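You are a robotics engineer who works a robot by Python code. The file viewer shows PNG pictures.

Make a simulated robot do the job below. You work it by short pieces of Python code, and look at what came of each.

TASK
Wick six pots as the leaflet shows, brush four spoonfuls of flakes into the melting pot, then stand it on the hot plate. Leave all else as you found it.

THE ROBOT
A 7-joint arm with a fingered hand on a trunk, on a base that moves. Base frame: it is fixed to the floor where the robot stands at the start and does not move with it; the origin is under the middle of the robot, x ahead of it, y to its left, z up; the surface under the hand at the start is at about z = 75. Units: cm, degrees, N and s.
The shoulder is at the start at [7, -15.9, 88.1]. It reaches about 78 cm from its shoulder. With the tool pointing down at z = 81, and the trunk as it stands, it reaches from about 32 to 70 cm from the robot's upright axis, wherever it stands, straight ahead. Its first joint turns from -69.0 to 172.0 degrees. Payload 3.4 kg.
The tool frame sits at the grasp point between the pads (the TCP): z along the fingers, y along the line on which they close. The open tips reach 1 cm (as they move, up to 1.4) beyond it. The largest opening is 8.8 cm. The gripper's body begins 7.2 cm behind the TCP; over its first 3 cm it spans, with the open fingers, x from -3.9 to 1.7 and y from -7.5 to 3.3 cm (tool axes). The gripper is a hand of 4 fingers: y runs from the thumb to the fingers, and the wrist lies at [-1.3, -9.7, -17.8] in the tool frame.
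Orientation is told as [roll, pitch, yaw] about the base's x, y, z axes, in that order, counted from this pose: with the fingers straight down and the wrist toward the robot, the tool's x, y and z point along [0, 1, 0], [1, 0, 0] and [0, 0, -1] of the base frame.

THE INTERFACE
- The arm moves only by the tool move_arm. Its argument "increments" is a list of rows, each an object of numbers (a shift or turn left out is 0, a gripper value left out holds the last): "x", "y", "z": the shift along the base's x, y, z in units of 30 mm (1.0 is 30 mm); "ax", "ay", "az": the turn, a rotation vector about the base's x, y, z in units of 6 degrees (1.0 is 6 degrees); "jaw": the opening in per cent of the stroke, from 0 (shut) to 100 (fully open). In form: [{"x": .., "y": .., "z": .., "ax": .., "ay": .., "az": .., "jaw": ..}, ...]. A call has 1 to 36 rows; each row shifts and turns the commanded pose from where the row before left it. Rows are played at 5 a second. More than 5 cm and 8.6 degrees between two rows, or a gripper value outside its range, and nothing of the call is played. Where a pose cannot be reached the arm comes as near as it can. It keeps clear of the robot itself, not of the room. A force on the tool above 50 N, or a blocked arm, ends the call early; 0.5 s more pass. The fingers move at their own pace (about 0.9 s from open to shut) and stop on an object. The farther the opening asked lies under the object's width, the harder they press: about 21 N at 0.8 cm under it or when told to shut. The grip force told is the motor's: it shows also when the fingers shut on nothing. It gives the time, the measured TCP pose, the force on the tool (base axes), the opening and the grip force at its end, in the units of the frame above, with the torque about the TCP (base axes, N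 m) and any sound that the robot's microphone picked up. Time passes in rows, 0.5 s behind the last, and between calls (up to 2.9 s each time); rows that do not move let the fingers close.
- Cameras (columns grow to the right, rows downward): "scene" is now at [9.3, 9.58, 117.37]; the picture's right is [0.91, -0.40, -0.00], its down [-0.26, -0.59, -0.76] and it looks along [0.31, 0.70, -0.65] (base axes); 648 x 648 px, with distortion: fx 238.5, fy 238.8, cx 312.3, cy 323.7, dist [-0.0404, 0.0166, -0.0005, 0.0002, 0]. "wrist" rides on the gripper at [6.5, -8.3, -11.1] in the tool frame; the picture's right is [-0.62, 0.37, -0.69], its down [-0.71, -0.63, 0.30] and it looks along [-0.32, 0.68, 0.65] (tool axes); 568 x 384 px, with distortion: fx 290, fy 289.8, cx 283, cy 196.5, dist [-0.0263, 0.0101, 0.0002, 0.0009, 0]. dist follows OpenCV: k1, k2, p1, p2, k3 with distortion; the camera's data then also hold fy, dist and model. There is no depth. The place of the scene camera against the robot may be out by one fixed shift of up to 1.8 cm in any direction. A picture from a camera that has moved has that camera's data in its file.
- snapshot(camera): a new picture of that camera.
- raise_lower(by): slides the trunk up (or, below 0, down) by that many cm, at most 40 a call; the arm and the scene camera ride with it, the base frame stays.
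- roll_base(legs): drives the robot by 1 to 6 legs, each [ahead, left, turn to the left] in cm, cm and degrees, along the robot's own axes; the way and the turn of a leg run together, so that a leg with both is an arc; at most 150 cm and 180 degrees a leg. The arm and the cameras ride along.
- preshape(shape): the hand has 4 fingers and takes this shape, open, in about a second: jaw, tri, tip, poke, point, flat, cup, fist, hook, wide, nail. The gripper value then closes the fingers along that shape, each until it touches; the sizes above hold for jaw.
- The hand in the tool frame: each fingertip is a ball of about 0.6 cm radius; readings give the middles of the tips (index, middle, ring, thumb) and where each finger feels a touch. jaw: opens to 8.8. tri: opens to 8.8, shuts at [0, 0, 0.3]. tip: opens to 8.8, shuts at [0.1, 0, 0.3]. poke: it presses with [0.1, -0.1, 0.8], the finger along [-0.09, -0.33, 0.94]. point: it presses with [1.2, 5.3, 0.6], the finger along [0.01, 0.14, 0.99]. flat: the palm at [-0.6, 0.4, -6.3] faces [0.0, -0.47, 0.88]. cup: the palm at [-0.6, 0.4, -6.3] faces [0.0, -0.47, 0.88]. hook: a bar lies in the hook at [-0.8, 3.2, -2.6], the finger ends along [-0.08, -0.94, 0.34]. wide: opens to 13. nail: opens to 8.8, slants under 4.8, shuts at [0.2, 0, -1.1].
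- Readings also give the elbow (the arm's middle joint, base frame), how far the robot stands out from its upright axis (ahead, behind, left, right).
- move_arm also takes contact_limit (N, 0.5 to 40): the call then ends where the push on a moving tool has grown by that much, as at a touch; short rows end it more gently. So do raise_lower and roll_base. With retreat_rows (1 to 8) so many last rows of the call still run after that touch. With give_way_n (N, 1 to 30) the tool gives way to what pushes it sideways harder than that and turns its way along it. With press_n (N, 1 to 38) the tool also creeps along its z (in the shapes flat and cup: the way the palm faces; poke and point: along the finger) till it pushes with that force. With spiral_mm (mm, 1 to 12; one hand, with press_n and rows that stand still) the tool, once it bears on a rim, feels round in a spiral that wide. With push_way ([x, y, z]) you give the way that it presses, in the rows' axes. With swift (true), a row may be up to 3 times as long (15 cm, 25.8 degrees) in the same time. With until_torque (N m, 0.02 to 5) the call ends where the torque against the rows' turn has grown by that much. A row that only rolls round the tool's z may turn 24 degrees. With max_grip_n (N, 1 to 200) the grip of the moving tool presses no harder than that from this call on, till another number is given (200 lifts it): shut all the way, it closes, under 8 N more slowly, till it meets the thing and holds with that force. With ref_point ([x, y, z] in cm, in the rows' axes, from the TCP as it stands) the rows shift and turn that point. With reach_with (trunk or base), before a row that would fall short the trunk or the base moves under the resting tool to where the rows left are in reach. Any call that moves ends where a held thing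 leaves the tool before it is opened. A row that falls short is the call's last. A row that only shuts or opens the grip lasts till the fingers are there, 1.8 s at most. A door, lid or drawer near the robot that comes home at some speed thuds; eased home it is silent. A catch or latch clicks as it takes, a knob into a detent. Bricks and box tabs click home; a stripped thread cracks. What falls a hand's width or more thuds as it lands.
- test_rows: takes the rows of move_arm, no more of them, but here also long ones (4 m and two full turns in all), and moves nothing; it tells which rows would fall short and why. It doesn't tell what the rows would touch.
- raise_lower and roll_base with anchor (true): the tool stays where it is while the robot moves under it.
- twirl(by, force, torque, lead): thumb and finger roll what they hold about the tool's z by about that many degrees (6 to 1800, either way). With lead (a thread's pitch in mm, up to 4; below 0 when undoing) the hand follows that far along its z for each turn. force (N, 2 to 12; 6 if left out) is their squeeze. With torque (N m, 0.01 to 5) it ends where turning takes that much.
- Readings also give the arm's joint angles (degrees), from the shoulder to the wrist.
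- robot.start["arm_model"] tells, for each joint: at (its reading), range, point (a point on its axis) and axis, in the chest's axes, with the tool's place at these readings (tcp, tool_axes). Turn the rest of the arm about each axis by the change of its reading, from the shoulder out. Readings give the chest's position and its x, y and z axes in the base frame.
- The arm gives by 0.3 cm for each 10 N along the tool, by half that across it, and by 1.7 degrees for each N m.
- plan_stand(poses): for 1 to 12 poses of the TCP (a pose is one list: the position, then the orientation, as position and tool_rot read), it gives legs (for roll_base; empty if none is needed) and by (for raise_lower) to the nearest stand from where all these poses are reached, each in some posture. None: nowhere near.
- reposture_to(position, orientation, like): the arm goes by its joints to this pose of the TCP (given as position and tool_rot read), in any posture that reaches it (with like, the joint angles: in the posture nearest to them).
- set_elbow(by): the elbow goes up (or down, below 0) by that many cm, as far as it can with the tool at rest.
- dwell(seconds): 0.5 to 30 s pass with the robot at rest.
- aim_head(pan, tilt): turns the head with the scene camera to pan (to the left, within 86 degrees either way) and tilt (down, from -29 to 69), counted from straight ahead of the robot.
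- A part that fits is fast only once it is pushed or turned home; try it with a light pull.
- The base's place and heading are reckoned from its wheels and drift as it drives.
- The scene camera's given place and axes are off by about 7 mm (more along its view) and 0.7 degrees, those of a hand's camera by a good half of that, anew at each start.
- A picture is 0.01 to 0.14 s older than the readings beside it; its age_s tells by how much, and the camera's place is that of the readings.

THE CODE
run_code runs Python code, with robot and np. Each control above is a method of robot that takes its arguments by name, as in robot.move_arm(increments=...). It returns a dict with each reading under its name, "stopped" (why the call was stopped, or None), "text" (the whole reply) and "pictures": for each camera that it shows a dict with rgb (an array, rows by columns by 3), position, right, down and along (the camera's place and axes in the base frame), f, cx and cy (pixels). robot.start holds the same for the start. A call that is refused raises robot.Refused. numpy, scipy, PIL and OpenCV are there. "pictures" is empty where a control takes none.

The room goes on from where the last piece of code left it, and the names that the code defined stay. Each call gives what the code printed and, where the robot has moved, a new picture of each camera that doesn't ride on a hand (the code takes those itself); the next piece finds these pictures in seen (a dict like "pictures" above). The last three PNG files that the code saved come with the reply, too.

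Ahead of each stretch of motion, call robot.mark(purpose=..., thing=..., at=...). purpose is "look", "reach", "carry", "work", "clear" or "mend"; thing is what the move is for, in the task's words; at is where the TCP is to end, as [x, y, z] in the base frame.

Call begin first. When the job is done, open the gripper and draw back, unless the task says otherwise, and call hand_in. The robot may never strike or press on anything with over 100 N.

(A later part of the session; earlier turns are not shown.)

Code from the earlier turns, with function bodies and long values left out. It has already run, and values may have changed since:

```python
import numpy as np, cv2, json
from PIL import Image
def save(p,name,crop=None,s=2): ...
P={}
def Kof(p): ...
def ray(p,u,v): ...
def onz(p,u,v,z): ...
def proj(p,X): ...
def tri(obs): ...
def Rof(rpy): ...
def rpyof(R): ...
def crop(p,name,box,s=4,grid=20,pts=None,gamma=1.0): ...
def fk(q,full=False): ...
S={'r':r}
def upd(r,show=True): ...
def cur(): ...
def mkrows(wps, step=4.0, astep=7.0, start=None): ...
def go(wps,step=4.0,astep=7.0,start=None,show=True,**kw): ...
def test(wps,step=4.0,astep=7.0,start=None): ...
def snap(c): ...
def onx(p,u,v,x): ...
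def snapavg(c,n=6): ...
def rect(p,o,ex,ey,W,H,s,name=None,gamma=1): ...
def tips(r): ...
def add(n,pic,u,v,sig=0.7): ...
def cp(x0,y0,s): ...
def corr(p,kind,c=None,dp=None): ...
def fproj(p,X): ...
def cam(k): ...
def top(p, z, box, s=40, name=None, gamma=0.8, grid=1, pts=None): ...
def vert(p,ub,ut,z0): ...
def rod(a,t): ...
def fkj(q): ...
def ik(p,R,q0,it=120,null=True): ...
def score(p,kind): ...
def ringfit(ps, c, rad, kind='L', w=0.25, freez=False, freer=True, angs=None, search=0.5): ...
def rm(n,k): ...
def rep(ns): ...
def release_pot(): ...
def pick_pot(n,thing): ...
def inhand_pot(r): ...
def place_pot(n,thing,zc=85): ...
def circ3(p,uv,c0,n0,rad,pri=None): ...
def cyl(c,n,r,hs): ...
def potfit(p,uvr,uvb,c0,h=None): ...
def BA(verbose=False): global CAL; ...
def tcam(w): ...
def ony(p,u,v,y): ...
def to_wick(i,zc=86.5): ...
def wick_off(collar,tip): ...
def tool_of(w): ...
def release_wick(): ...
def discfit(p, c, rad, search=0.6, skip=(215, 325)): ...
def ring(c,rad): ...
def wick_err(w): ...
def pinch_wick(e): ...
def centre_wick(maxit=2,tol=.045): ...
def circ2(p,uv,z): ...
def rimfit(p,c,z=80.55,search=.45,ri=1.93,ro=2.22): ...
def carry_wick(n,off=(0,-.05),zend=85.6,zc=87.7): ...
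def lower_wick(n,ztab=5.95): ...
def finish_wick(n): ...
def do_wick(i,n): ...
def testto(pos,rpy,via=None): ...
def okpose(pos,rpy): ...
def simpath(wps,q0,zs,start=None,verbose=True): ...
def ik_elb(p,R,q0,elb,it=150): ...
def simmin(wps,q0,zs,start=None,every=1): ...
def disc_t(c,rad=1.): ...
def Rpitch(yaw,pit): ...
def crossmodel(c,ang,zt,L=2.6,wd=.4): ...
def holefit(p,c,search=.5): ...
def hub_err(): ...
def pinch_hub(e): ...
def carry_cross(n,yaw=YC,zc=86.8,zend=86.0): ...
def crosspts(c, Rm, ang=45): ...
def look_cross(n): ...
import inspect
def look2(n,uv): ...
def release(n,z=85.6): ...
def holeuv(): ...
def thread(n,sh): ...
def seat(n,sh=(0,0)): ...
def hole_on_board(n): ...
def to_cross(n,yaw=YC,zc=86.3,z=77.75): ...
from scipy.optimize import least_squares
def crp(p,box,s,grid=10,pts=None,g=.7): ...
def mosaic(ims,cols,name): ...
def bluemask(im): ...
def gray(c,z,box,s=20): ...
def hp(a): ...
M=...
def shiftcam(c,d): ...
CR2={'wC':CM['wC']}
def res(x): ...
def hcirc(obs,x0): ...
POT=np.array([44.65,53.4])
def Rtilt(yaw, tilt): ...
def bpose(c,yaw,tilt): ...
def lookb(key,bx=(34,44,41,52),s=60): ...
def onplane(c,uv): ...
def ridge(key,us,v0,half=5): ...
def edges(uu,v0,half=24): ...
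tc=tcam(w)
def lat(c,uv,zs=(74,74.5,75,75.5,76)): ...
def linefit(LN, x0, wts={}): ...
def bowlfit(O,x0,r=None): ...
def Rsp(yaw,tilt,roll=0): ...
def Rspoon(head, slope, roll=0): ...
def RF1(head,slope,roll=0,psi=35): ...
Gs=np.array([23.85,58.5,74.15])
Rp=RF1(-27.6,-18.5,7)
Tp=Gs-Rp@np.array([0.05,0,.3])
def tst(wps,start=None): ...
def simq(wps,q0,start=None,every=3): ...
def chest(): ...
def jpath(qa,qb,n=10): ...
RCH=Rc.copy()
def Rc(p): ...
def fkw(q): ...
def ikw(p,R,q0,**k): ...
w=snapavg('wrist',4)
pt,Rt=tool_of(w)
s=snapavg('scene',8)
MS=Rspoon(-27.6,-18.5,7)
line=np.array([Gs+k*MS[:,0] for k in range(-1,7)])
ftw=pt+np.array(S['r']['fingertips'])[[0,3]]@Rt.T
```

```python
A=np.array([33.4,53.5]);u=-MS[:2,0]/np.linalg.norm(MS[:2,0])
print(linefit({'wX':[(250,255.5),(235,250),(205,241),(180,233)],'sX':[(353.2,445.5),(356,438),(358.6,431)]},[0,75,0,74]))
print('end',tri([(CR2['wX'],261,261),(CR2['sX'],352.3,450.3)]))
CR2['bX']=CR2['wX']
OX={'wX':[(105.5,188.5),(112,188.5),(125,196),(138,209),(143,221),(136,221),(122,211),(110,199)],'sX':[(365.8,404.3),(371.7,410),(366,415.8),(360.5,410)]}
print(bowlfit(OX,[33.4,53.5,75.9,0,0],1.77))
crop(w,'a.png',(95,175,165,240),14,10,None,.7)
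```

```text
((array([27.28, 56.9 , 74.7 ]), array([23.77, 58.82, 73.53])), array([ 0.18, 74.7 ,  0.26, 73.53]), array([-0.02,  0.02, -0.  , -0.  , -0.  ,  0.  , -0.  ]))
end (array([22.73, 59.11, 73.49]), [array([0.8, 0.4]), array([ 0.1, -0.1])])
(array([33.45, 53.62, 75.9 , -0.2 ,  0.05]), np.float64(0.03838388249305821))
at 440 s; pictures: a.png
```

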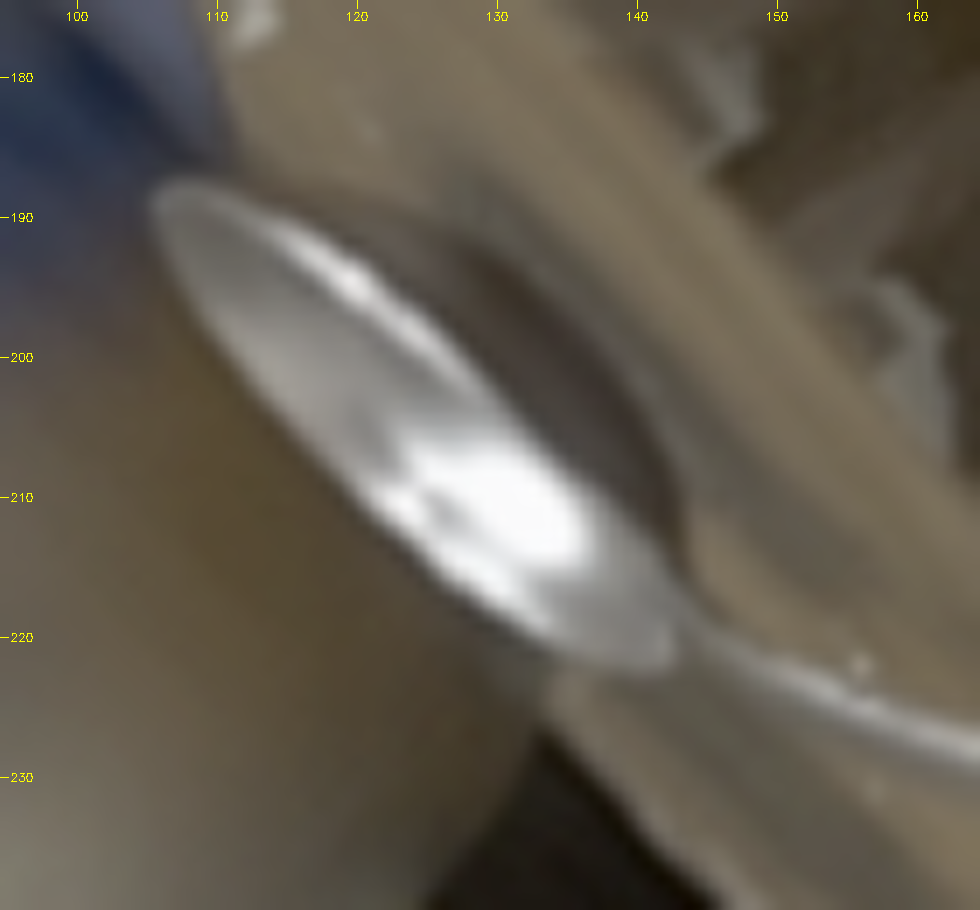

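```python
G2=np.array([23.72,58.85,73.55]);Rp=RF1(-27.3,-18,4)
p,R=cur();Tp=G2-Rp@np.array([0.02,0,.3])+(p-pt)*.7
go([dict(p=list(Tp-2*Rp[:,2]),R=Rp,jaw=17,step=.5),dict(p=list(Tp),step=.5)],contact_limit=5)
w=snapavg('wrist',3);P['wY']=w;CR2['wY']=corr(w,'w');pt,Rt=tool_of(w);print(pt,S['r']['fingertips'])
s=snapavg('scene',6);P['sY']=s;CR2['sY']=corr(s,'s')
dl=np.array([np.sin(np.radians(35)),0,np.cos(np.radians(35))])
mosaic([crp(w,(90,170,320,300),5,20,fproj(tc,np.array([np.array([0,0,.3])+k*dl for k in range(-1,7)])),.7),crp(s,(335,410,385,465),12,10,None,.7)],2,'a.png')
```

```text
stopped: None | t=442.4 position=[23.41, 58.94, 73.45] tool_rot=[157.0, 71.2, -14.6] wrist_force=[-1.4, -1.0, 0.9] torque=[0.04, 0.04, -0.03] gripper_width=1.67 finger_force=0.1
    touch: [[0.3, 1.6, 0.71], -, -, -]
    joint angles: [12.8, 45.9, 89.5, 95.3, -67.8, 65.7, 117.7]
    elbow: [-1.38, 37.97, 97.73]
    joints allow a turn about the tool's z of: [30.0, -100.0]
[23.3  58.76 73.33] [[0.14, 1.14, 0.29], [-0.7, -0.27, -4.04], [-2.11, -0.54, -4.7], [0.07, -1.45, 0.28]]
at 442 s; pictures: scene
```

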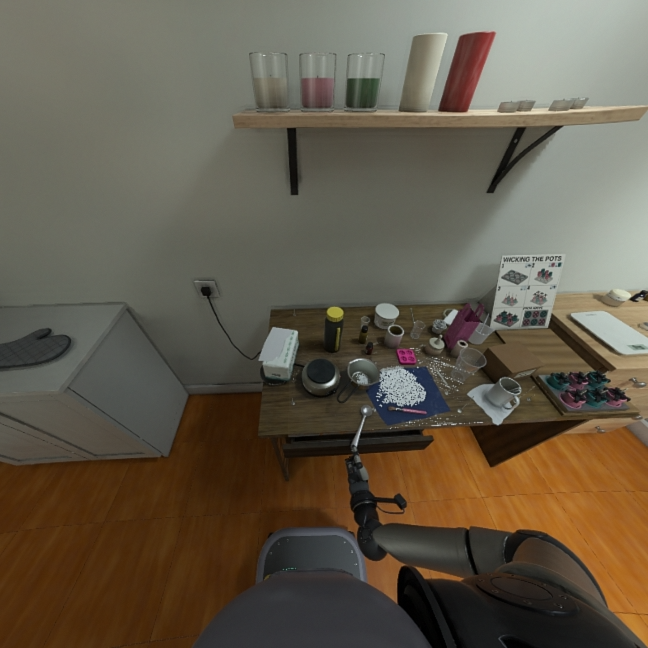

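```python
ia=crp(w,(90,170,320,300),5,20,fproj(tc,np.array([np.array([0,0,.3])+k*dl for k in range(-1,7)])),.7);ib=crp(s,(335,410,385,465),12,10,None,.7)
mosaic([ia,ib],2,'c.png');print(ia.shape,ib.shape)
```

```text
(650, 1150, 3) (660, 600, 3)
at 442 s; pictures: none, as the robot has not moved
```

```python
Image.fromarray(ia).save('a.png');Image.fromarray(ib).save('b.png')
```

```text
at 442 s; pictures: a.png, b.png
```

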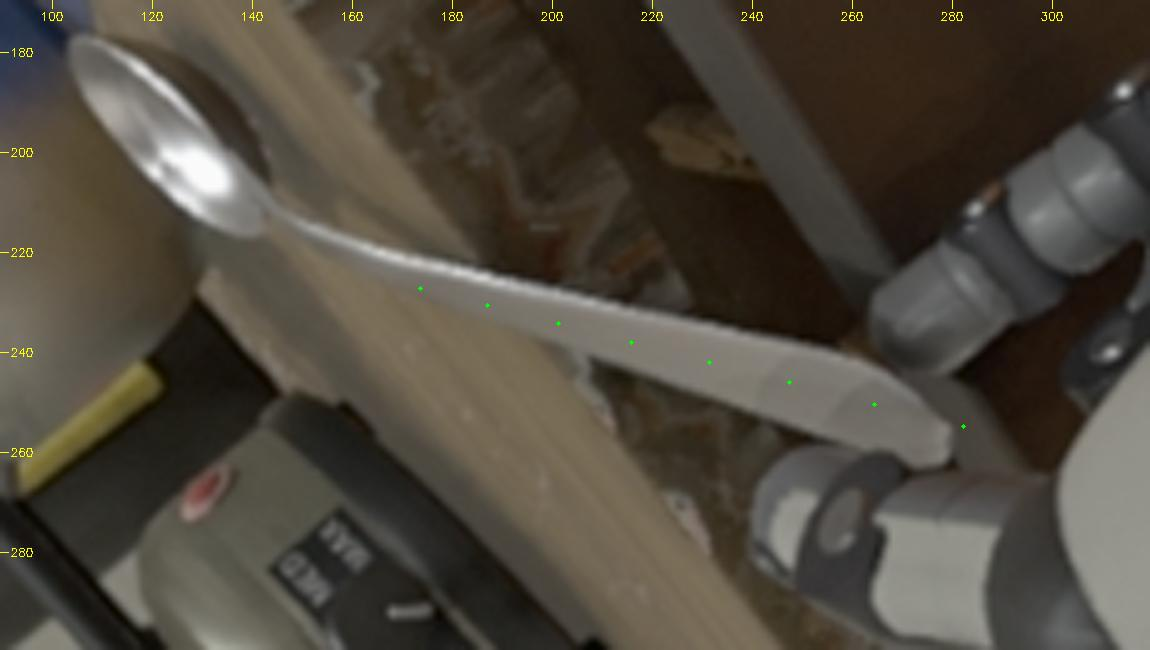

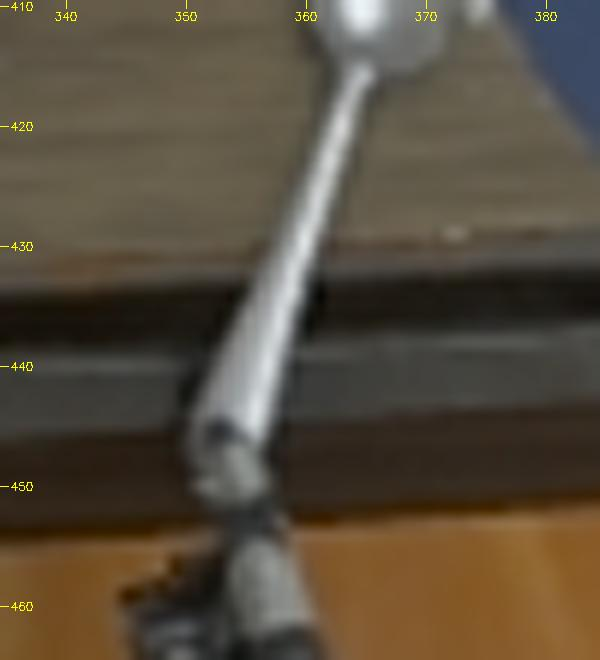

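```python
r=upd(robot.move_arm(increments=[dict(jaw=0),dict()],max_grip_n=14));print(r['fingertips'])
w=snapavg('wrist',3);P['wZ']=w;CR2['wZ']=corr(w,'w')
crop(w,'a.png',(60,150,320,300),5,20,fproj(tc,np.array([np.array([0,0,.3])+k*dl for k in range(-1,7)])),.7);
```

```text
stopped: None | t=443.8 position=[23.53, 58.93, 73.33] tool_rot=[157.1, 71.3, -14.5] wrist_force=[-0.4, -1.1, -0.4] torque=[0.03, 0.05, 0.02] gripper_width=0.02 finger_force=13.8
    mean force: [-0.57, 0.02, 0.03]
    touch: [[0.12, 0.04, 0.3], -, -, [0.01, -0.08, 0.2]]
    joint angles: [12.9, 45.8, 89.5, 95.3, -67.8, 65.6, 117.7]
    elbow: [-1.24, 37.96, 97.94]
    joints allow a turn about the tool's z of: [30.0, -100.0]
[[0.09, 0.4, 0.29], [-0.72, -0.3, -4.18], [-2.13, -0.58, -4.99], [-0.04, -0.49, 0.19]]
at 444 s; pictures: scene, a.png
```

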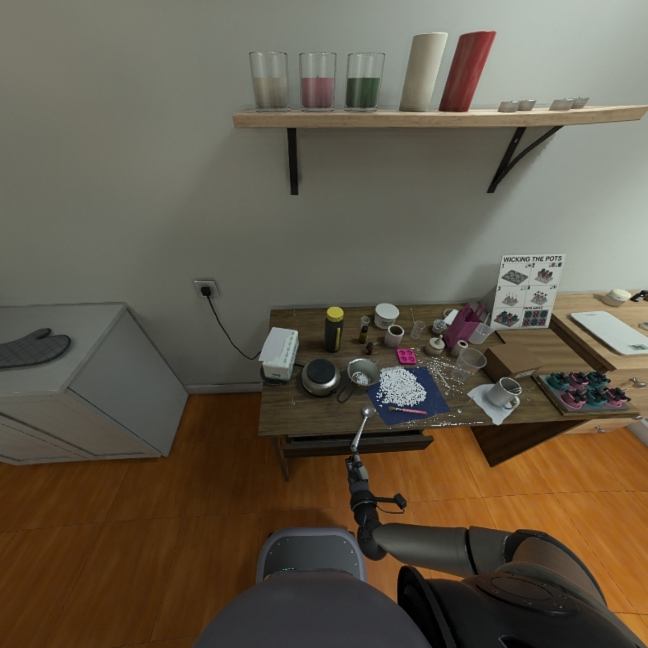

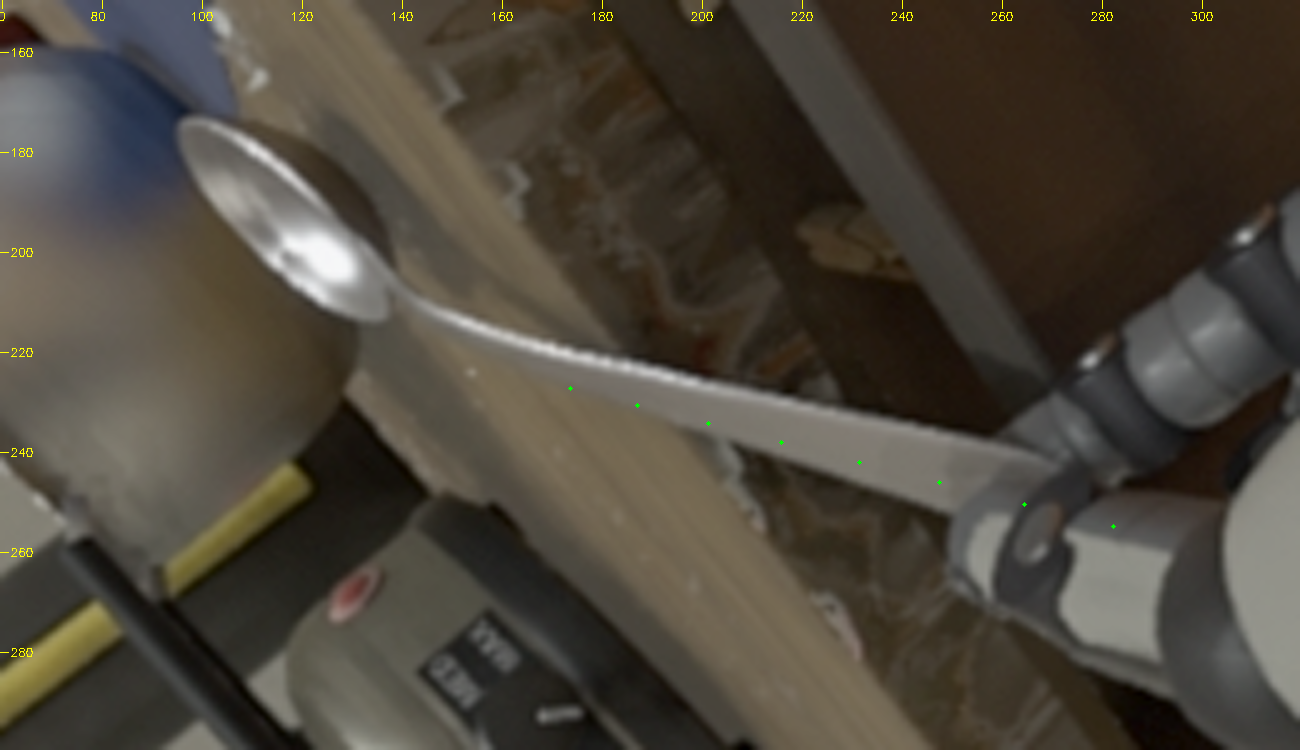

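```python
p,R=cur()
robot.mark(purpose="carry", thing="spoon", at=[43.5,52,87])
go([dict(p=list(p+[0,0,1.2]),step=.6),dict(p=list(p+[0,0,4.5]),step=1.7),dict(p=[25.5,58,86],R=RF1(-38,-8,0),step=3),dict(p=[33,55.5,89],R=RF1(-65,5,0),step=3),dict(p=[43.3,52.3,87.5],R=RF1(-96,25,0),step=3)])
w=snapavg('wrist',4);P['w1']=w;CR2['w1']=corr(w,'w')
s=snapavg('scene',8);P['s1b']=s;CR2['s1b']=corr(s,'s')
crop(w,'a.png',(0,60,340,320),4,20,None,.7);crop(s,'b.png',(330,340,450,440),9,10,None,.7);
```

```text
stopped: None | t=448.1 position=[43.15, 52.3, 87.5] tool_rot=[-34.8, 64.9, 84.1] wrist_force=[-0.2, -0.1, 0.0] torque=[0.02, 0.01, -0.01] gripper_width=0.02 finger_force=13.8
    touch: [[0.11, 0.07, 0.28], -, -, [0.04, -0.08, 0.24]]
    joint angles: [44.3, 30.1, 124.0, 90.3, 16.8, 93.3, 110.3]
    elbow: [12.89, 43.63, 101.58]
    joints allow a turn about the tool's z of: [70.0, -320.0]
at 448 s; pictures: scene, a.png, b.png
```

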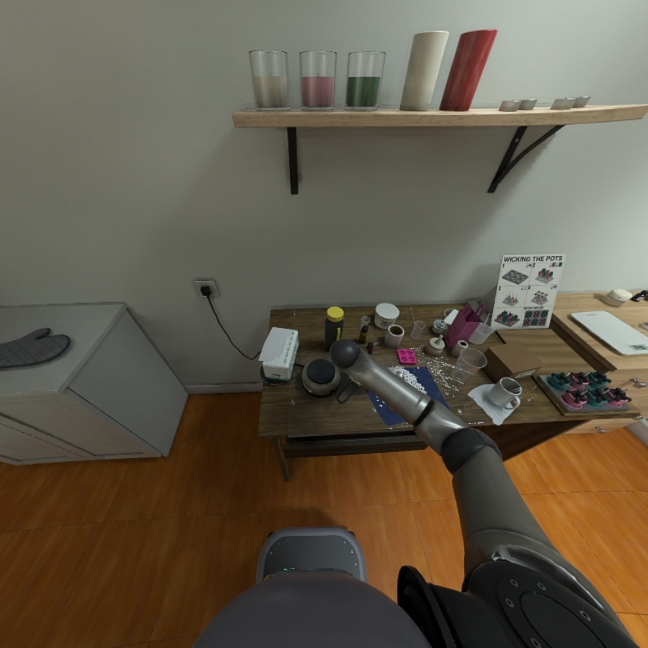

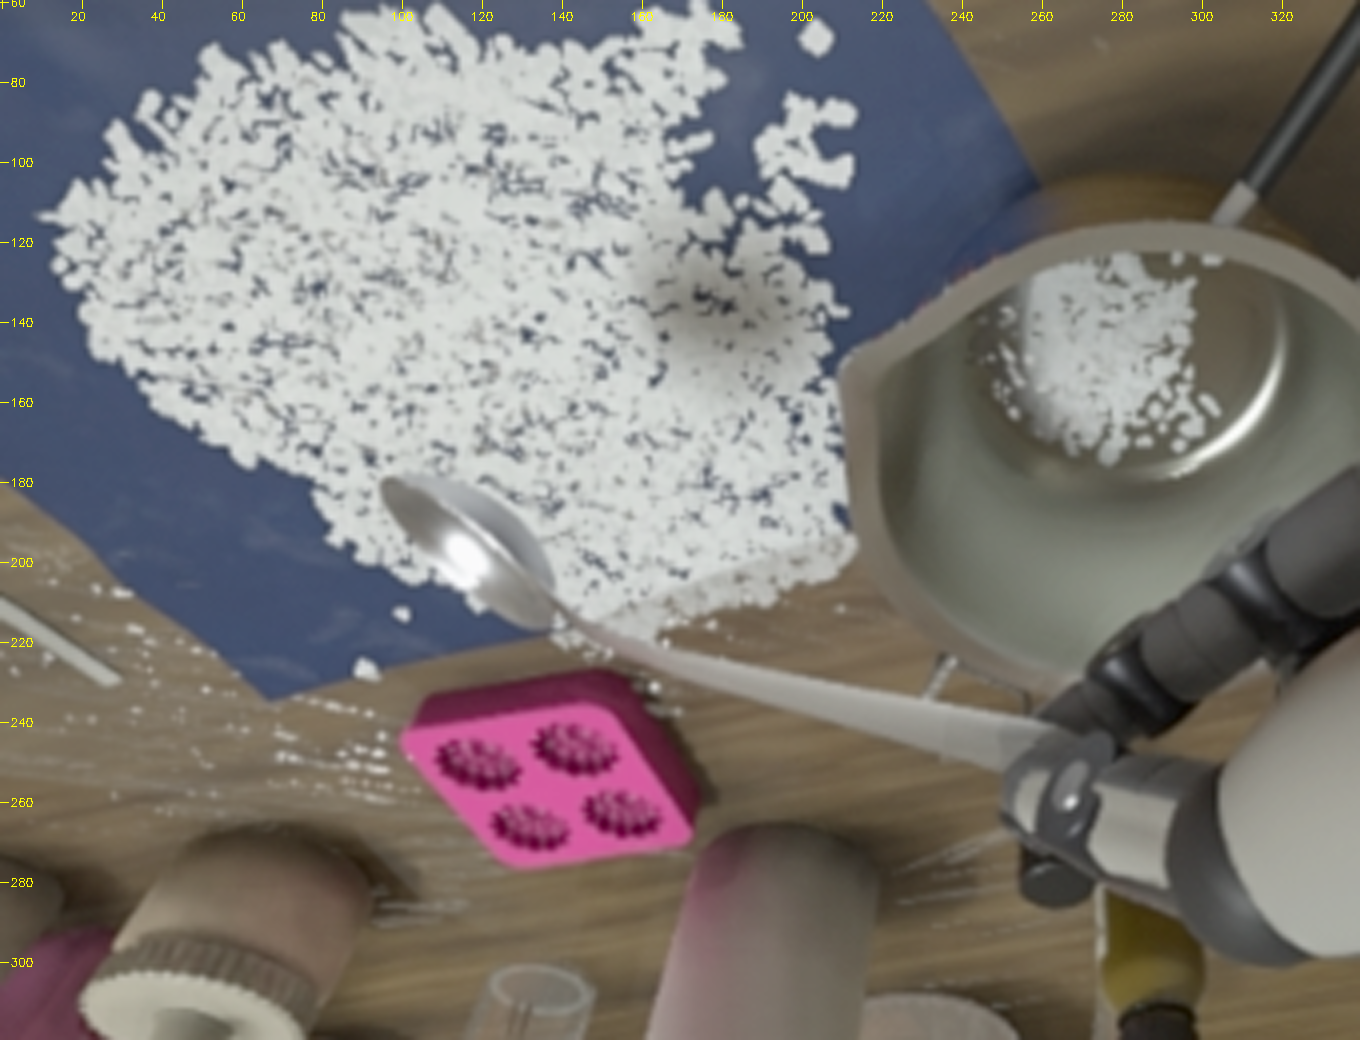

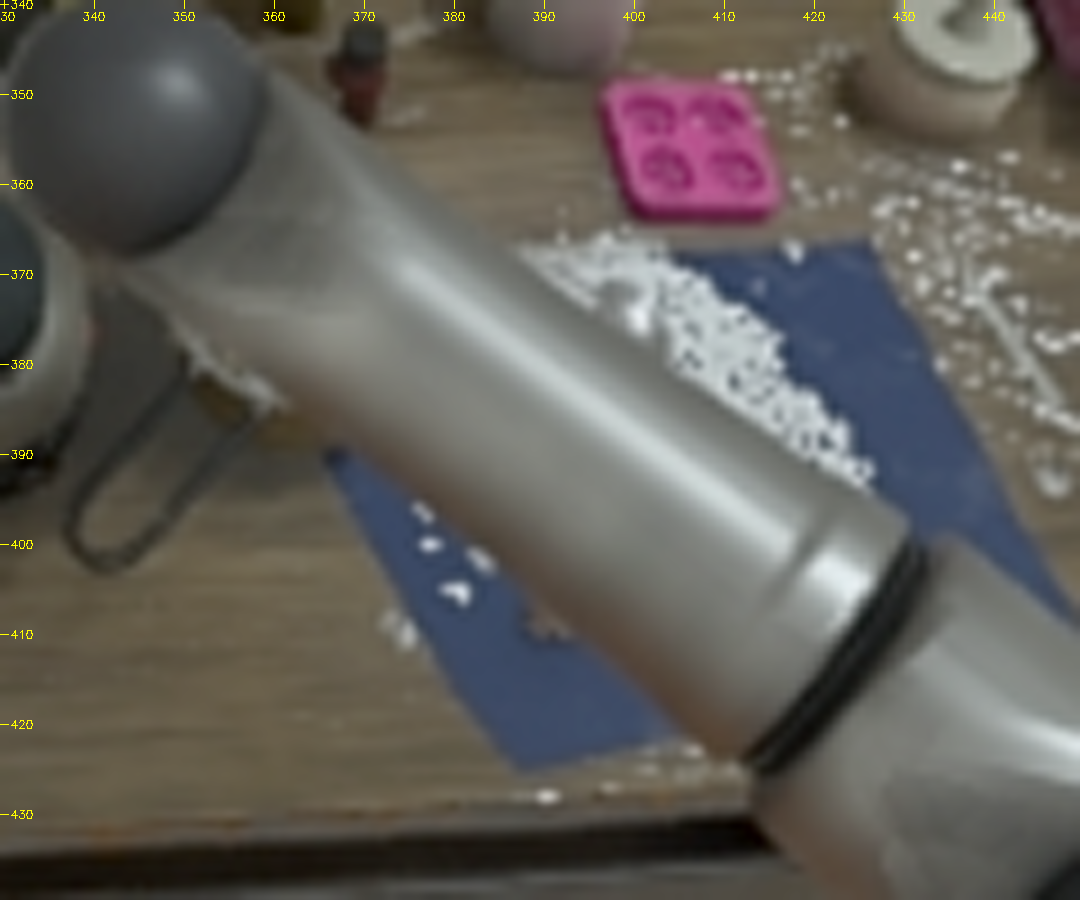

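```python
crop(P['w1'],'a.png',(88,170,158,230),16,10,None,1.3);
```

```text
at 448 s; pictures: a.png
```

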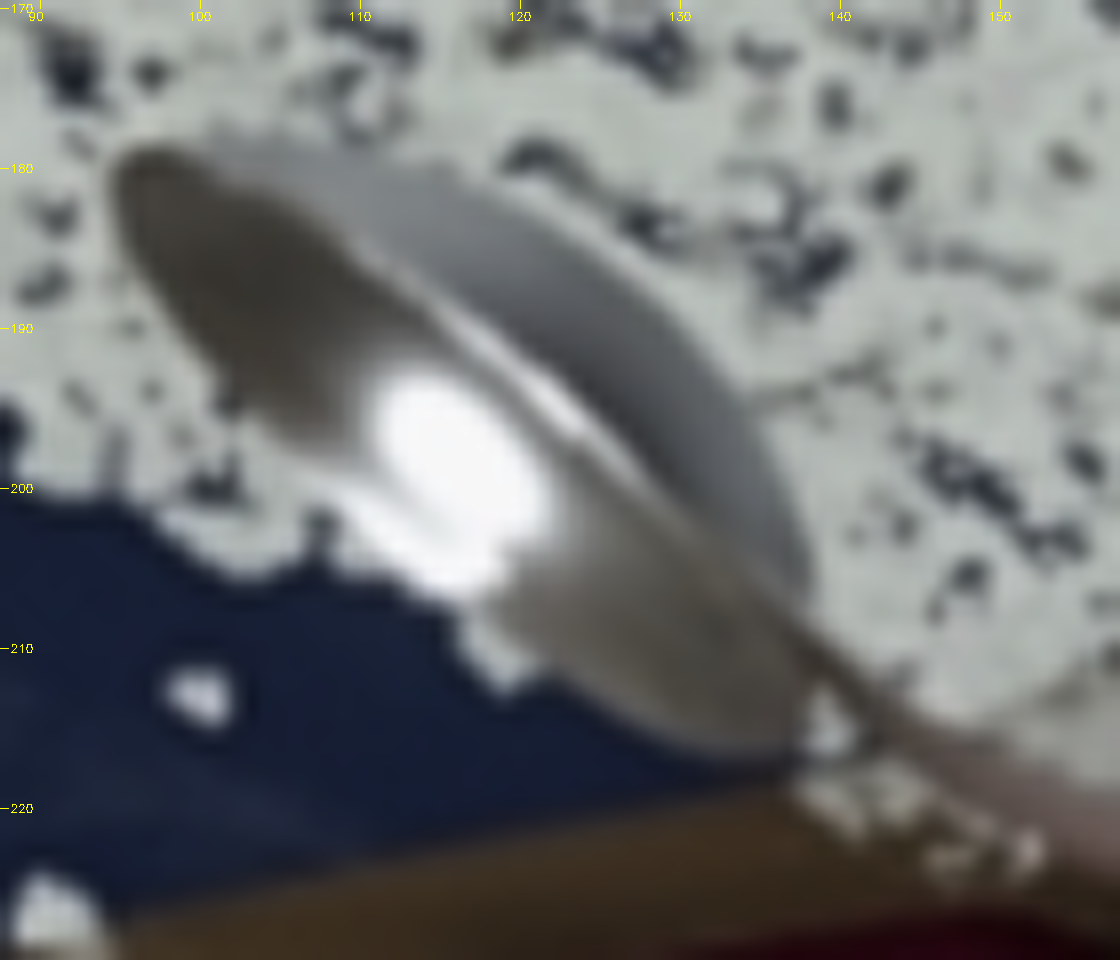

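```python
def fit_bowl_tool(rim,under=None,x0=(6.5,.3,9.3),sgrip=11.3,ws=1.0):
    def res(x):
        c=x[:3];n=np.array([x[3],-1,x[4]]);n/=np.linalg.norm(n);out=[]
        e1=np.cross(n,[1,0,0]);e1/=np.linalg.norm(e1);e2=np.cross(n,e1);t=np.linspace(0,2*np.pi,360)
        C=fproj(tc,c+1.77*(np.outer(np.cos(t),e1)+np.outer(np.sin(t),e2))).astype(np.float32)
        out=[cv2.pointPolygonTest(C.reshape(-1,1,2),(float(a),float(b)),True) for a,b in rim]
        out.append((np.linalg.norm(c-[0,0,.3])-sgrip)*5*ws)
        return out
    f=least_squares(res,[*x0,0.1,0.1],diff_step=1e-3);c=f.x[:3];n=np.array([f.x[3],-1,f.x[4]]);n/=np.linalg.norm(n)
    print('centre',c,'normal',n,'rms',np.std(f.fun),'dist',np.linalg.norm(c-[0,0,.3]))
    if under is not None:
        def r2(h):
            Rb=(1.77**2+h[0]**2)/2/h[0];cc=c+n*(Rb-h[0]);o=[]
            for uv in under:
                oo,d=ray(tc,*uv);o.append(np.linalg.norm(np.cross(cc-oo,d))-Rb)
            return o
        g=least_squares(r2,[.7]);print('depth',g.x,np.round(g.fun,2))
    return c,n
cb,nb=fit_bowl_tool([(94.4,181),(97,178.5),(104,181),(112,186),(122,194),(131,202.5),(137.5,212),(136,216.5),(131,216.5),(122,211.5),(112,204),(103,195.5),(96.5,187)],[(112,179),(120,182),(128,187.5),(134,195),(138,204)])
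Ms=Rspoon(-96,25,0);Rt_=RF1(-96,25,0)
B=Ms.T@Rt_   # tool -> spoon-nominal frame
print('in d,l,n',B@(cb-[0,0,.3]),B@nb)
```

```text
centre [6.85 0.75 9.31] normal [-0.02 -0.99  0.16] rms 0.24676446880902547 dist 11.33884690159761
depth [0.99] [ 0.02  0.01 -0.   -0.02 -0.  ]
in d,l,n [11.31 -0.44 -0.75] [0.12 0.11 0.99]
at 448 s; pictures: none, as the robot has not moved
```

```python
print(hcirc({'w1':[(280,115),(300,116.5),(320,121.5),(338,131),(262,118),(213,195),(222,212),(238,224)]},[44.6,53.4,80.7,5.27]))
Q=np.array([onz(CR2['w1'],a,b,80.7) for a,b in [(280,115),(300,116.5),(320,121.5),(338,131),(262,118),(213,195),(222,212),(238,224)]])[:,:2]
f=least_squares(lambda c:np.linalg.norm(Q-c[:2],axis=1)-c[2],[44.6,53.4,5.3]);print(f.x,f.fun)
SP=dict(cb=cb,nb=nb)
def spose(c,head,slope,roll=6):
    R=RF1(head,slope,roll);cs=SP['cb']+SP['nb']*1.25
    return dict(p=list(np.array(c)-R@cs),R=R)
def atpot(r,head,z): return [POT[0]+r*np.cos(np.radians(head)),POT[1]+r*np.sin(np.radians(head)),z]
ZS=75.1+2.17
def rimclear(wp,head):
    # height of the handle's underside over the rim's outer edge
    R=wp['R'];p=np.array(wp['p'])+R@[0,0,.3];cs=np.array(wp['p'])+R@(SP['cb']+SP['nb']*1.25)
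    dd=(cs-p)/np.linalg.norm(cs-p);n=-R[:,1];n=n-dd*(n@dd);b=cs+.27*n
    ts=np.linspace(0,1,200);X=p+np.outer(ts,b-p);r=np.linalg.norm(X[:,:2]-POT,axis=1);i=np.argmin(abs(r-5.27))
    return round(X[i,2]-.11-80.7,2),round(11.3-11.5*ts[i],1)
for r,sl in [(9.5,46),(10.2,41),(11,36),(11.6,33),(12,31)]:
    wp=spose(atpot(r,-96,ZS-.3),-96,sl);print(r,sl,np.round(wp['p'],1),rimclear(wp,-96),'bowl tilt',np.degrees(np.arccos((wp['R']@nb)[2])).round(1))
```

```text
(array([31.71, 54.87, 97.14,  0.  ]), np.float64(1.5218861704490095e-08))
[44.2  53.2   5.28] [ 0.01 -0.04 -0.02  0.03  0.03 -0.04  0.06 -0.03]
9.5 46 [44.7 52.3 85.1] (np.float64(0.4), np.float64(5.8)) bowl tilt 52.8
10.2 41 [44.7 52.3 84.3] (np.float64(0.29), np.float64(6.3)) bowl tilt 47.8
11 36 [44.7 52.1 83.5] (np.float64(0.12), np.float64(6.8)) bowl tilt 42.8
11.6 33 [44.7 51.9 83. ] (np.float64(0.04), np.float64(7.3)) bowl tilt 39.8
12 31 [44.7 51.7 82.6] (np.float64(-0.05), np.float64(7.5)) bowl tilt 37.8
at 448 s; pictures: none, as the robot has not moved
```

```python
bx=(34,54,30,60)
mosaic([top(CR2['w1'],75.15,bx,30,None,.8,grid=2),top(CR2['sW'],75.15,bx,30,None,.8,grid=2),top(CR2['w1'],80.7,bx,30,None,.8,grid=2,pts=[(44.65,53.4,5.27)]),top(CR2['sW'],80.7,bx,30,None,.8,grid=2,pts=[(44.65,53.4,5.27)])],2,'a.png')
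```

```text
at 448 s; pictures: a.png
```

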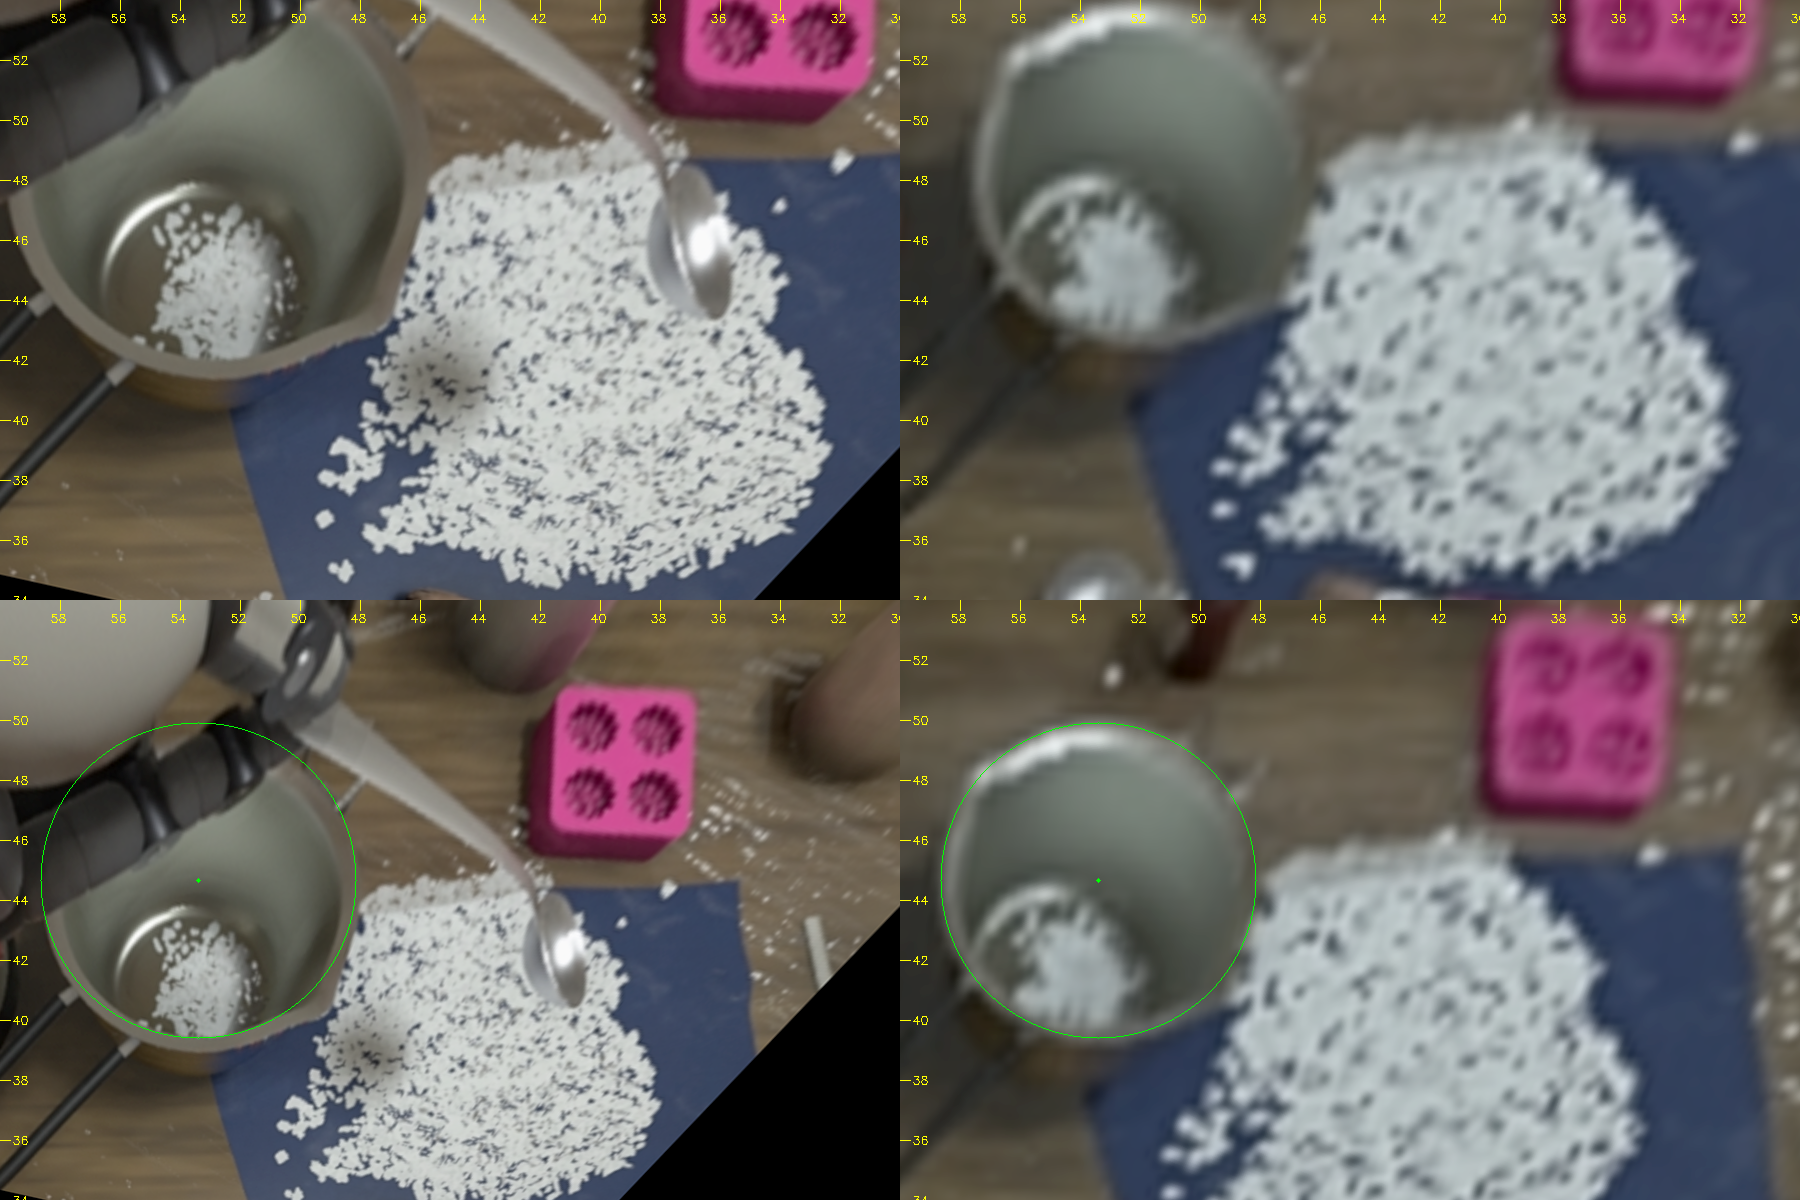

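```python
POT=np.array([44.3,53.25]);hd=-96
wps=[dict(spose(atpot(9.5,hd,ZS+2),hd,44),step=2),dict(spose(atpot(9.6,hd,ZS-.2),hd,46),step=.7),dict(spose(atpot(10.3,hd,ZS-.25),hd,41),step=.5,astep=3),dict(spose(atpot(11.05,hd,ZS-.25),hd,36.5),step=.5,astep=3),dict(spose(atpot(11.6,hd,ZS-.25),hd,33.5),step=.5,astep=3)]
robot.mark(purpose="carry", thing="spoon", at=[float(x) for x in wps[-1]['p']])
go(wps,contact_limit=6)
def looks(key,box=(50,130,330,300),s=4):
    w=snapavg('wrist',4);P[key]=w;CR2[key]=corr(w,'w')
    crop(w,'a.png',box,s,20,None,.9);crop(w,'b.png',(80,160,170,240),12,10,None,1.2)
looks('w2')
```

```text
stopped: None | t=451.4 position=[44.44, 51.62, 83.26] tool_rot=[-44.3, 56.1, 73.1] wrist_force=[0.4, 1.3, 0.1] torque=[0.01, -0.02, -0.01] gripper_width=0.02 finger_force=14.1
    touch: [[0.18, 0.1, 0.31], -, -, [-0.04, -0.01, 0.26]]
    joint angles: [46.7, 34.5, 115.0, 86.2, 21.0, 77.7, 123.1]
    elbow: [12.57, 41.8, 102.85]
    joints allow a turn about the tool's z of: [60.0, -80.0]
at 452 s; pictures: scene, a.png, b.png
```

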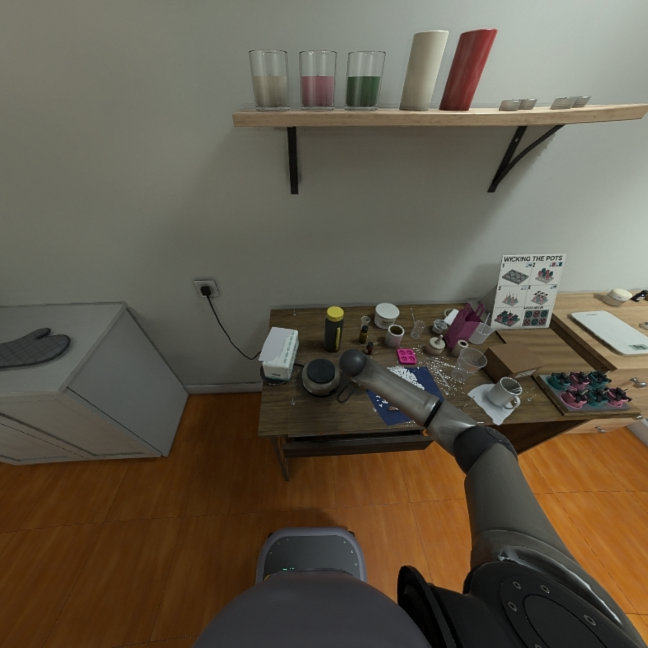

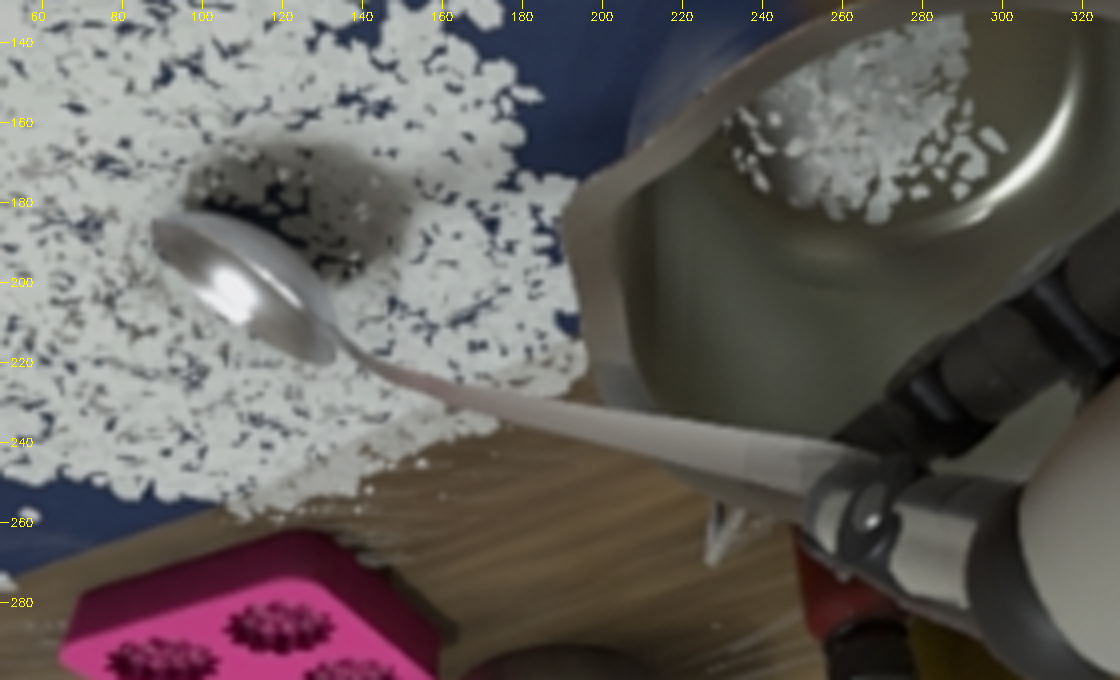

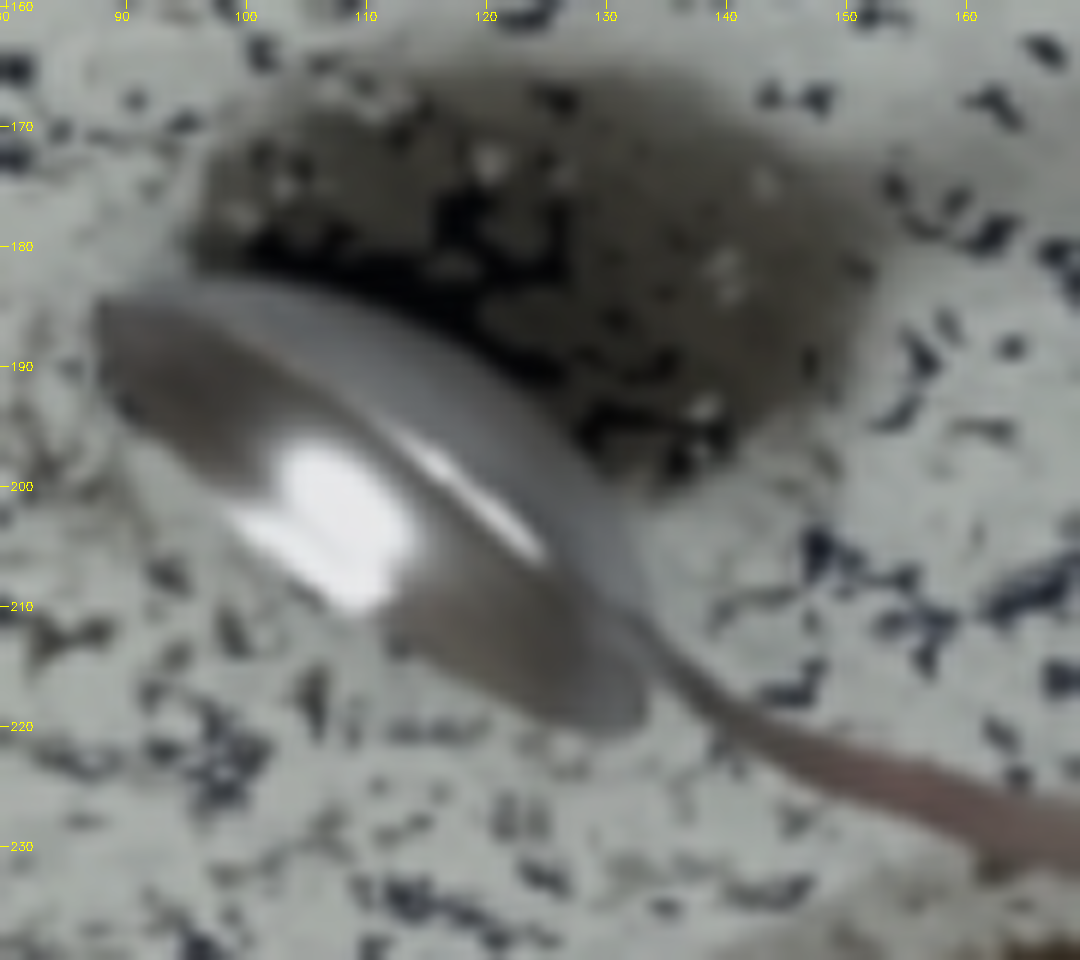

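```python
p,R=cur()
robot.mark(purpose="clear", thing="spoon", at=[float(x) for x in p-3.5*R[:,2]+[0,0,3]])
r=upd(robot.move_arm(increments=[dict(jaw=6),dict(jaw=12),dict(jaw=20)]));print(r['fingertips'])
looks('w3')
```

```text
stopped: None | t=454.2 position=[44.43, 51.63, 83.25] tool_rot=[-44.3, 56.1, 73.1] wrist_force=[0.0, 0.1, 0.3] torque=[0.01, 0.01, 0.03] gripper_width=1.89 finger_force=0.1
    mean force: [0.2, 0.01, -0.01]
    joint angles: [46.7, 34.5, 115.0, 86.3, 21.0, 77.7, 123.1]
    elbow: [12.57, 41.8, 102.85]
    joints allow a turn about the tool's z of: [60.0, -80.0]
[[-0.07, 1.38, 0.34], [-0.69, -0.32, -4.09], [-2.07, -0.66, -4.74], [0.02, -1.48, 0.28]]
at 455 s; pictures: scene, a.png, b.png
```

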